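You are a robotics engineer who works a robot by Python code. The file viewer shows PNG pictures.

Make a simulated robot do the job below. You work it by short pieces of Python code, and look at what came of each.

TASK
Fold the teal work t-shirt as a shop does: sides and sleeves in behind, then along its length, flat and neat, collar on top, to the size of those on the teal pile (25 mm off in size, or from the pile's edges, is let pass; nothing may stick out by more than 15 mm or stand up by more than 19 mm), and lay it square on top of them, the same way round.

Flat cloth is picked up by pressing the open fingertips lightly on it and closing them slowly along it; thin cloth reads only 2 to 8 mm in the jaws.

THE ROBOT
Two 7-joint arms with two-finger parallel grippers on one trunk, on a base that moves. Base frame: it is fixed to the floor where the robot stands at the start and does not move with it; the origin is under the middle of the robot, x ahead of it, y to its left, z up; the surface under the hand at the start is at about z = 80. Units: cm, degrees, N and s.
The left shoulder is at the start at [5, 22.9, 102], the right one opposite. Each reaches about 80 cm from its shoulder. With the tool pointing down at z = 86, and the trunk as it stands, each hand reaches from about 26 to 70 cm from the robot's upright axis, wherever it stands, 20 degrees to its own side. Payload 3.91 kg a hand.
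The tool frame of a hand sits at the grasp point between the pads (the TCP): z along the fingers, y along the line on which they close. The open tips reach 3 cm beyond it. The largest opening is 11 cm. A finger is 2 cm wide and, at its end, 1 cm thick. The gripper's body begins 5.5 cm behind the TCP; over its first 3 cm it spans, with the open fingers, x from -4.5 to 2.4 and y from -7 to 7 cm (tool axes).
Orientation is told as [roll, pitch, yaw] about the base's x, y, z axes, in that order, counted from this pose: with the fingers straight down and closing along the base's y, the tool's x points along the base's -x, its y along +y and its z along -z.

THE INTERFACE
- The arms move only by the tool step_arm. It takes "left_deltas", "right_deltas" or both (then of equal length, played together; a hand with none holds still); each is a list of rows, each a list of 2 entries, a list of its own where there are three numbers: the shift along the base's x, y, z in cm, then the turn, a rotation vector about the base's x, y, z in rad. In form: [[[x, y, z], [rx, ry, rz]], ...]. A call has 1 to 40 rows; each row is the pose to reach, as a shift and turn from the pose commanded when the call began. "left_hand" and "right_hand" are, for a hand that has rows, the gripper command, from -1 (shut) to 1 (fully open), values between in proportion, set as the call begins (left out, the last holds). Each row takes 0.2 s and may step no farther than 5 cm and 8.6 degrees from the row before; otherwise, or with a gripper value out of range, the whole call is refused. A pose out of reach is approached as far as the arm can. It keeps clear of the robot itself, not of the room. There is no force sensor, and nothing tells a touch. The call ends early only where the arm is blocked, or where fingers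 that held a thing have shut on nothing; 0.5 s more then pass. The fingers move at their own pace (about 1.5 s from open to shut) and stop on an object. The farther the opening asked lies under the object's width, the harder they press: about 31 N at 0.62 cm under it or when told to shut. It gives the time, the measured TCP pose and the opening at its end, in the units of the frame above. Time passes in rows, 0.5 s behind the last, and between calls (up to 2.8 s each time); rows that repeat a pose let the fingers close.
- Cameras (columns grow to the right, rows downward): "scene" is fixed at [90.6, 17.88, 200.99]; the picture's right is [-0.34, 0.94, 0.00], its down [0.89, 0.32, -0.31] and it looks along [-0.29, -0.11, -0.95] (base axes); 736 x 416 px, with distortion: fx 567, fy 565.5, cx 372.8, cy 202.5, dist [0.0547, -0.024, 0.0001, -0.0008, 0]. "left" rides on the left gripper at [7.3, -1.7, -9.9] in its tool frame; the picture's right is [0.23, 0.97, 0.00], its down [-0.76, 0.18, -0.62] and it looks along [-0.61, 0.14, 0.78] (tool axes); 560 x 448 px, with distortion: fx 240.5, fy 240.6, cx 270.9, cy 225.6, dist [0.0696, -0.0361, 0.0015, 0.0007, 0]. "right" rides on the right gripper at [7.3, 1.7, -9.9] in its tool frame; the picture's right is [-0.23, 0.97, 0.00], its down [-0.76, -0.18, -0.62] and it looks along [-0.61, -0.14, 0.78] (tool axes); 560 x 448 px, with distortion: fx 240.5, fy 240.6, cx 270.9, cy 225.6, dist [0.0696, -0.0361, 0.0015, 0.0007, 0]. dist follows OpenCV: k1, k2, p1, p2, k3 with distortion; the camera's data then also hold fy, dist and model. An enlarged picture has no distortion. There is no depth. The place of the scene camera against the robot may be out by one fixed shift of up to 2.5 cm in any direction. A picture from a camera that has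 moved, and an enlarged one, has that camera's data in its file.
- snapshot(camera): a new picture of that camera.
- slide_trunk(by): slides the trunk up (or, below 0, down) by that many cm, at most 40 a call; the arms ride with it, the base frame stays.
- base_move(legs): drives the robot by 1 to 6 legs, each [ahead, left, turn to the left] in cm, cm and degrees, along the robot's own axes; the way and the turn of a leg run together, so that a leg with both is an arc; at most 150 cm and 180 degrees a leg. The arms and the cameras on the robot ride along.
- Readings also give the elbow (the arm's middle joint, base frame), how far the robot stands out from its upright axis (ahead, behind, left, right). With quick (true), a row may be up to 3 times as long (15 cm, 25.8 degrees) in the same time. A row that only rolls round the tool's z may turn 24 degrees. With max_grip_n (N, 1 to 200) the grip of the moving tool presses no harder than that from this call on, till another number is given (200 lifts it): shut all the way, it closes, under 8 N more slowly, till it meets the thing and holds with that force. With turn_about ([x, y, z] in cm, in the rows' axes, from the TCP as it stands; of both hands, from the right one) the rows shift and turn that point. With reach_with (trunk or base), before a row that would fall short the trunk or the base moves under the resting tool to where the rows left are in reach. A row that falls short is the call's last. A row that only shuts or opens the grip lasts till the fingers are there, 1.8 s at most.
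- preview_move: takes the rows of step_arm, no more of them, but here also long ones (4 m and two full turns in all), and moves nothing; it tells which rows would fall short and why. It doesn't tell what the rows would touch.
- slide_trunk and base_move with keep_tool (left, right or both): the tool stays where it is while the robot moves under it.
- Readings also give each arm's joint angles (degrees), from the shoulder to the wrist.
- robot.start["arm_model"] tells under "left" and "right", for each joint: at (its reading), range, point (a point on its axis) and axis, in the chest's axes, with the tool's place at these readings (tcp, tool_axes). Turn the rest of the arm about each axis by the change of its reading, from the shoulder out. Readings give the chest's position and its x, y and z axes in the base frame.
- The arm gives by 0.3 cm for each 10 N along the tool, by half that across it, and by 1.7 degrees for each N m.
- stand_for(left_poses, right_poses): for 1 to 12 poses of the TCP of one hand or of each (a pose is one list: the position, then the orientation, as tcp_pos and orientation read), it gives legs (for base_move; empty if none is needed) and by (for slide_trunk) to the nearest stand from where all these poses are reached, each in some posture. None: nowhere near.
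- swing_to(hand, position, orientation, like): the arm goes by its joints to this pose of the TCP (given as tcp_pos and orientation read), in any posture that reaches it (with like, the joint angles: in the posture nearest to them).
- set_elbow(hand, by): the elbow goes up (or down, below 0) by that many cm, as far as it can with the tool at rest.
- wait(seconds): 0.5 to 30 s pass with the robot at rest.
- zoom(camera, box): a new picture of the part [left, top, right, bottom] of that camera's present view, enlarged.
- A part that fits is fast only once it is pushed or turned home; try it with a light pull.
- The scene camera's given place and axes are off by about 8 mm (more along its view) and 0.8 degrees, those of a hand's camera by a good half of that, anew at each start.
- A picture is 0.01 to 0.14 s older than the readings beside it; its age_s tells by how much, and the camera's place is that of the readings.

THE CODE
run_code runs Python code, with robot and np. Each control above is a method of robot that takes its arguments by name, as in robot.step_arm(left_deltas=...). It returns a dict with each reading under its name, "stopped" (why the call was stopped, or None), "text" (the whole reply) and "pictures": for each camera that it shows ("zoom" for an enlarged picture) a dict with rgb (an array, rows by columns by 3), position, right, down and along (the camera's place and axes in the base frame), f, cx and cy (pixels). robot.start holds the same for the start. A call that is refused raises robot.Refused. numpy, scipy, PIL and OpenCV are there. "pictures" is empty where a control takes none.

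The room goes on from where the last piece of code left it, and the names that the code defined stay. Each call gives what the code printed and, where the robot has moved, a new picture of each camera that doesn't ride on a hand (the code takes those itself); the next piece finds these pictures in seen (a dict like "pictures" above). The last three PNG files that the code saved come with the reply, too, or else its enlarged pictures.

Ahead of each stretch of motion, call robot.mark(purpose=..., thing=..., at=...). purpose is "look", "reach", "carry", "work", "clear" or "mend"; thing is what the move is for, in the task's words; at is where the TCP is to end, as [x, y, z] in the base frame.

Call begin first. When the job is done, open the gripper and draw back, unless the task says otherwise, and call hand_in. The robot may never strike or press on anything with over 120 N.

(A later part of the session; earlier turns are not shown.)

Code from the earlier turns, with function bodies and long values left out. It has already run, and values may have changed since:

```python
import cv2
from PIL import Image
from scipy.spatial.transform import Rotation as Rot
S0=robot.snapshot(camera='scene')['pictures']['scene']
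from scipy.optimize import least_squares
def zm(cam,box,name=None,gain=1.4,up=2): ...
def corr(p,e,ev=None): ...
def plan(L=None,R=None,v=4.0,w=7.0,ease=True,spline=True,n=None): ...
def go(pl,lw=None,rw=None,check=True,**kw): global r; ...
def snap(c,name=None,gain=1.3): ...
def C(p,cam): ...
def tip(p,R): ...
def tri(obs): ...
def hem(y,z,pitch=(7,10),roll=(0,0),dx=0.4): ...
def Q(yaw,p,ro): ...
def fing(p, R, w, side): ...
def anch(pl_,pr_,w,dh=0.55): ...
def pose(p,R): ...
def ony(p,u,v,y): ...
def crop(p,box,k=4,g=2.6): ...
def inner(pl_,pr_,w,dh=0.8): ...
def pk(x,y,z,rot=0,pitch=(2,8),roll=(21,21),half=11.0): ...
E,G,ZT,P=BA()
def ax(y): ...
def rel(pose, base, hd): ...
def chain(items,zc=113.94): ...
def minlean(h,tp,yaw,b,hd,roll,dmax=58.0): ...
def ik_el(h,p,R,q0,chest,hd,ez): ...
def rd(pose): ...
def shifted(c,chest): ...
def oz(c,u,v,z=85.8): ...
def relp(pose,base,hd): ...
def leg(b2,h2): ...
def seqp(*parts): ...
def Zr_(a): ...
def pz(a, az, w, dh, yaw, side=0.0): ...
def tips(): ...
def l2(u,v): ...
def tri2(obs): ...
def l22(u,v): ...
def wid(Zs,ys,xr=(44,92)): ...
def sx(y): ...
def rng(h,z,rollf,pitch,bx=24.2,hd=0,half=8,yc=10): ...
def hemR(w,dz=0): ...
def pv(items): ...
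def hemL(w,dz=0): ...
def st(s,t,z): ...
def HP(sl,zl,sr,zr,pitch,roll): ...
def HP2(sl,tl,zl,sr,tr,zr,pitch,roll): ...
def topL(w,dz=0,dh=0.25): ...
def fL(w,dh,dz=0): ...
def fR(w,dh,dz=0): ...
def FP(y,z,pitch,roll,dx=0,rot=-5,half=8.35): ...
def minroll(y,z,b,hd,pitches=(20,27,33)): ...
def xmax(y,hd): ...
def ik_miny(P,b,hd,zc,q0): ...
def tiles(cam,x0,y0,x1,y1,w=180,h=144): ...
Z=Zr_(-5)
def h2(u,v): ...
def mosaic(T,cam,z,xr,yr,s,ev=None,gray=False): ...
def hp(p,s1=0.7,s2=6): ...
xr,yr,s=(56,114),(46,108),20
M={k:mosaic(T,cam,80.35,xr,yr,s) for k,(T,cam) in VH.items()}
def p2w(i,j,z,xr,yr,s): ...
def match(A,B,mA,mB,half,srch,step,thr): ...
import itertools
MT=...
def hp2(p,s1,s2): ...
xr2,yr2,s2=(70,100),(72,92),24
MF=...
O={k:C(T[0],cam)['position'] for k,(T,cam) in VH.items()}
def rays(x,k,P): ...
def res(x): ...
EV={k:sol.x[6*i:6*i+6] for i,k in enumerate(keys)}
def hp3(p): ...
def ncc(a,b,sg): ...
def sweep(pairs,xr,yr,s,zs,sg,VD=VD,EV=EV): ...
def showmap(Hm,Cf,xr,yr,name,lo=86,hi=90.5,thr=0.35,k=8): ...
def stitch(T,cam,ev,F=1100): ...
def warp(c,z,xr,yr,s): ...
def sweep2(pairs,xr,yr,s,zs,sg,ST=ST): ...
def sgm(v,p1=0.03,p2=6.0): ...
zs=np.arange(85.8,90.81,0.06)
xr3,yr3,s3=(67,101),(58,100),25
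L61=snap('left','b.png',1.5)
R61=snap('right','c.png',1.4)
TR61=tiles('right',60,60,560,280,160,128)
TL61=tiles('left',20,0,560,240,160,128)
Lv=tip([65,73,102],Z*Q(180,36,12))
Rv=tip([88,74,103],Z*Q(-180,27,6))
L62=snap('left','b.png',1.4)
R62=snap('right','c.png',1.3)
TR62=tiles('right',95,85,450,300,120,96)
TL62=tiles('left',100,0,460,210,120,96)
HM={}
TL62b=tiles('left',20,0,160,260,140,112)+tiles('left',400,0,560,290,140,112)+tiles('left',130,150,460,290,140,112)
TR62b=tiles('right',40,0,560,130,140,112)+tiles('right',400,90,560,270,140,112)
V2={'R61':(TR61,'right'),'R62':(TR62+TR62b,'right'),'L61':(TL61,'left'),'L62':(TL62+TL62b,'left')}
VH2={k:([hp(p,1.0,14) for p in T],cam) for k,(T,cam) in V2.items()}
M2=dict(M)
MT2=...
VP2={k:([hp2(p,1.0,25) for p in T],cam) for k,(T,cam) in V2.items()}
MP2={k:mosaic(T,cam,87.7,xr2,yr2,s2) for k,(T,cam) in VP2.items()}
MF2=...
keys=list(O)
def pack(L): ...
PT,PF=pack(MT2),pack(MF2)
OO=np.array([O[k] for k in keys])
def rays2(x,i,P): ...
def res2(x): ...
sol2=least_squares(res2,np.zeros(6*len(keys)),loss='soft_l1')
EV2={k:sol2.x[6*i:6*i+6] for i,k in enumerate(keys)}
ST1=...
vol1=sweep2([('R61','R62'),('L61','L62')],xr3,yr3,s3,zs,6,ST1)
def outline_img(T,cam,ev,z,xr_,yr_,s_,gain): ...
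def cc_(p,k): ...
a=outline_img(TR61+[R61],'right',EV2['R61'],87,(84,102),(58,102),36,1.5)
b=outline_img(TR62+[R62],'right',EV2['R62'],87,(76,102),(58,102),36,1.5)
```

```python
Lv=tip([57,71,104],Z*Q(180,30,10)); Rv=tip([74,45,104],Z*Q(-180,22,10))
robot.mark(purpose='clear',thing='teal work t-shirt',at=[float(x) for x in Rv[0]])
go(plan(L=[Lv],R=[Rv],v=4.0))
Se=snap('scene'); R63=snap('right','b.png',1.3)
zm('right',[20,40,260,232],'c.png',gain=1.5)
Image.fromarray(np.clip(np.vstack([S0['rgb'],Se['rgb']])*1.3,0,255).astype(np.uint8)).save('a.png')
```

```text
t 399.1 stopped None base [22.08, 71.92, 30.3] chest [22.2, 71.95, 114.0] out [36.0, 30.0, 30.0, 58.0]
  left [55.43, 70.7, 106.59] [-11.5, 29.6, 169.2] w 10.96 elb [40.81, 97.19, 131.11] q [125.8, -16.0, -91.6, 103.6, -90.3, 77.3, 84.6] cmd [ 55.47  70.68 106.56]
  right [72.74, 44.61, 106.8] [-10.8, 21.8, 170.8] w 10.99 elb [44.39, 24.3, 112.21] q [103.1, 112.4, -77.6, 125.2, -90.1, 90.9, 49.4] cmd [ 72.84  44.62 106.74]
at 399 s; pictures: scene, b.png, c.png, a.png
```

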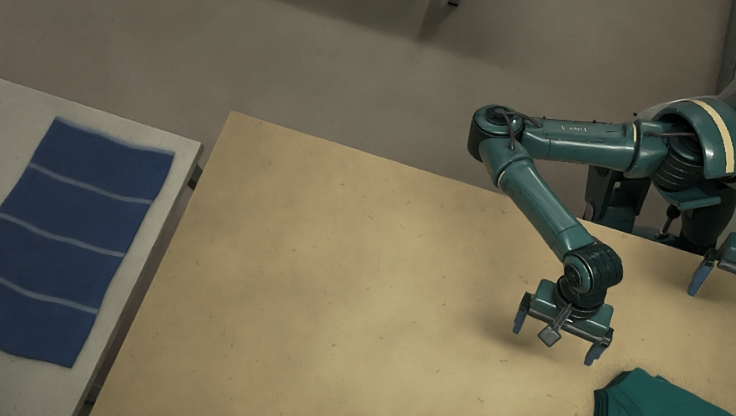

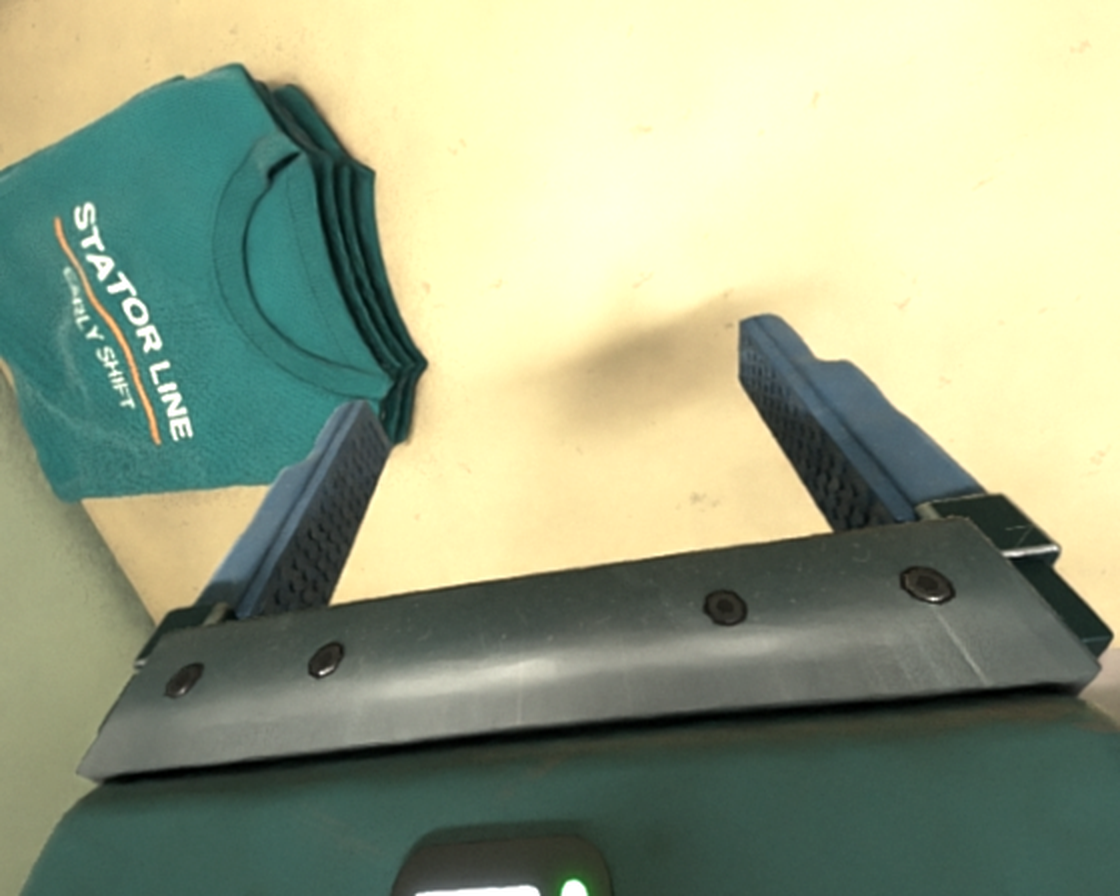

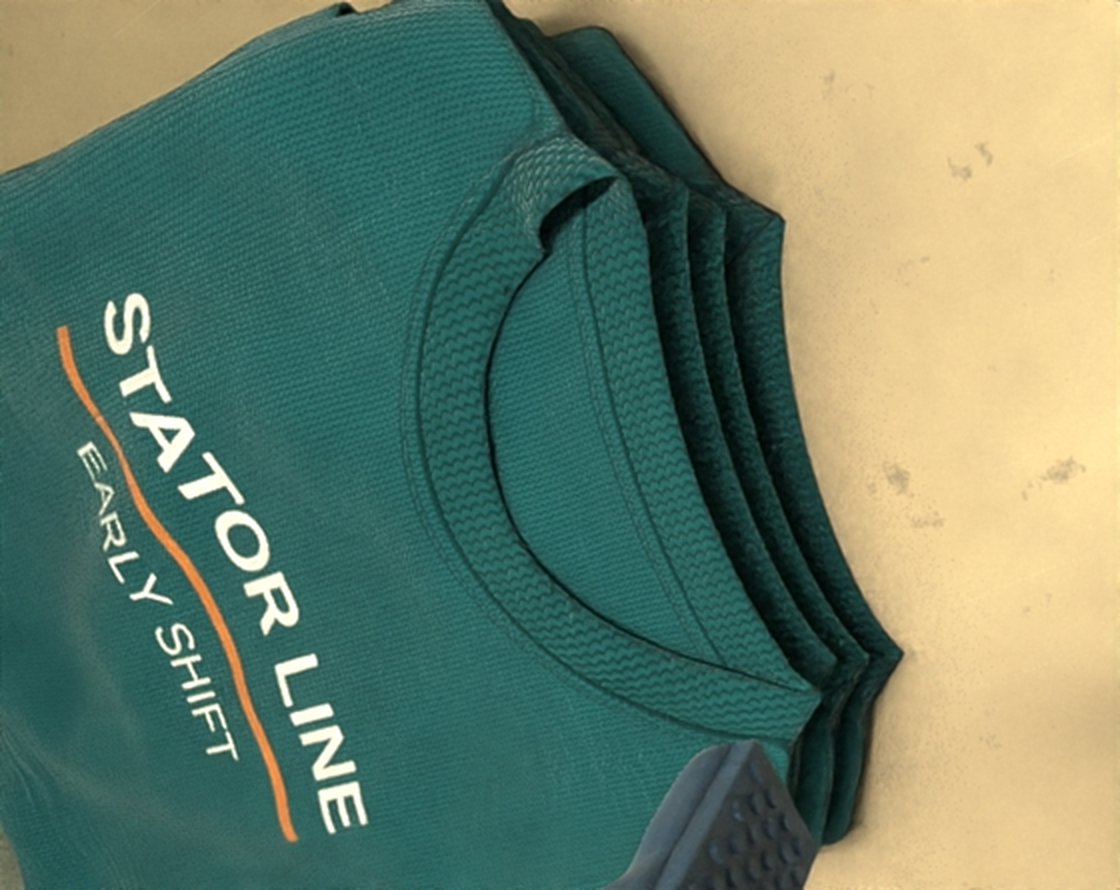

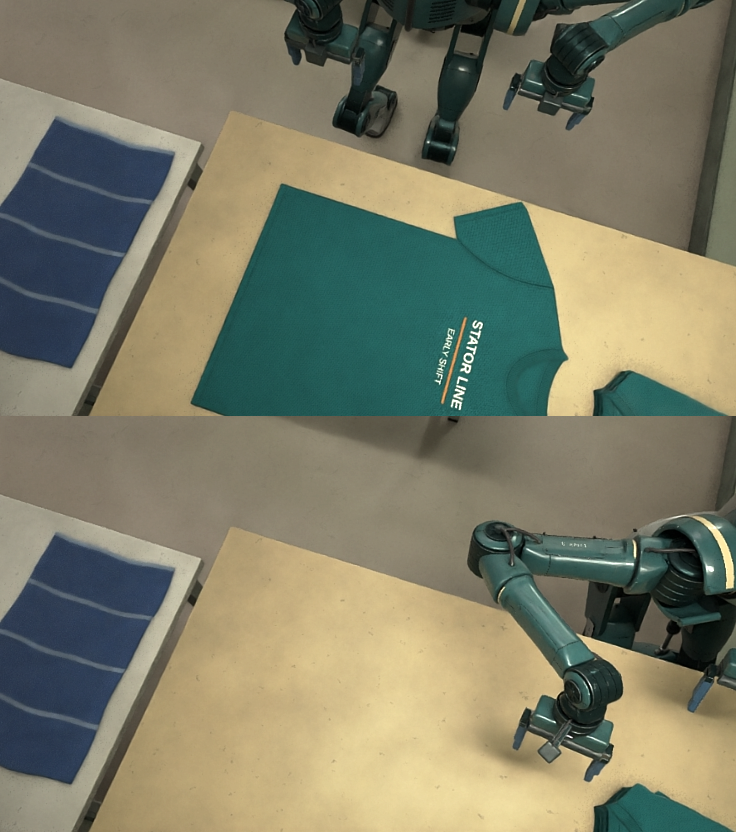

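Request:
hand_in()

```text
Handed in.
```

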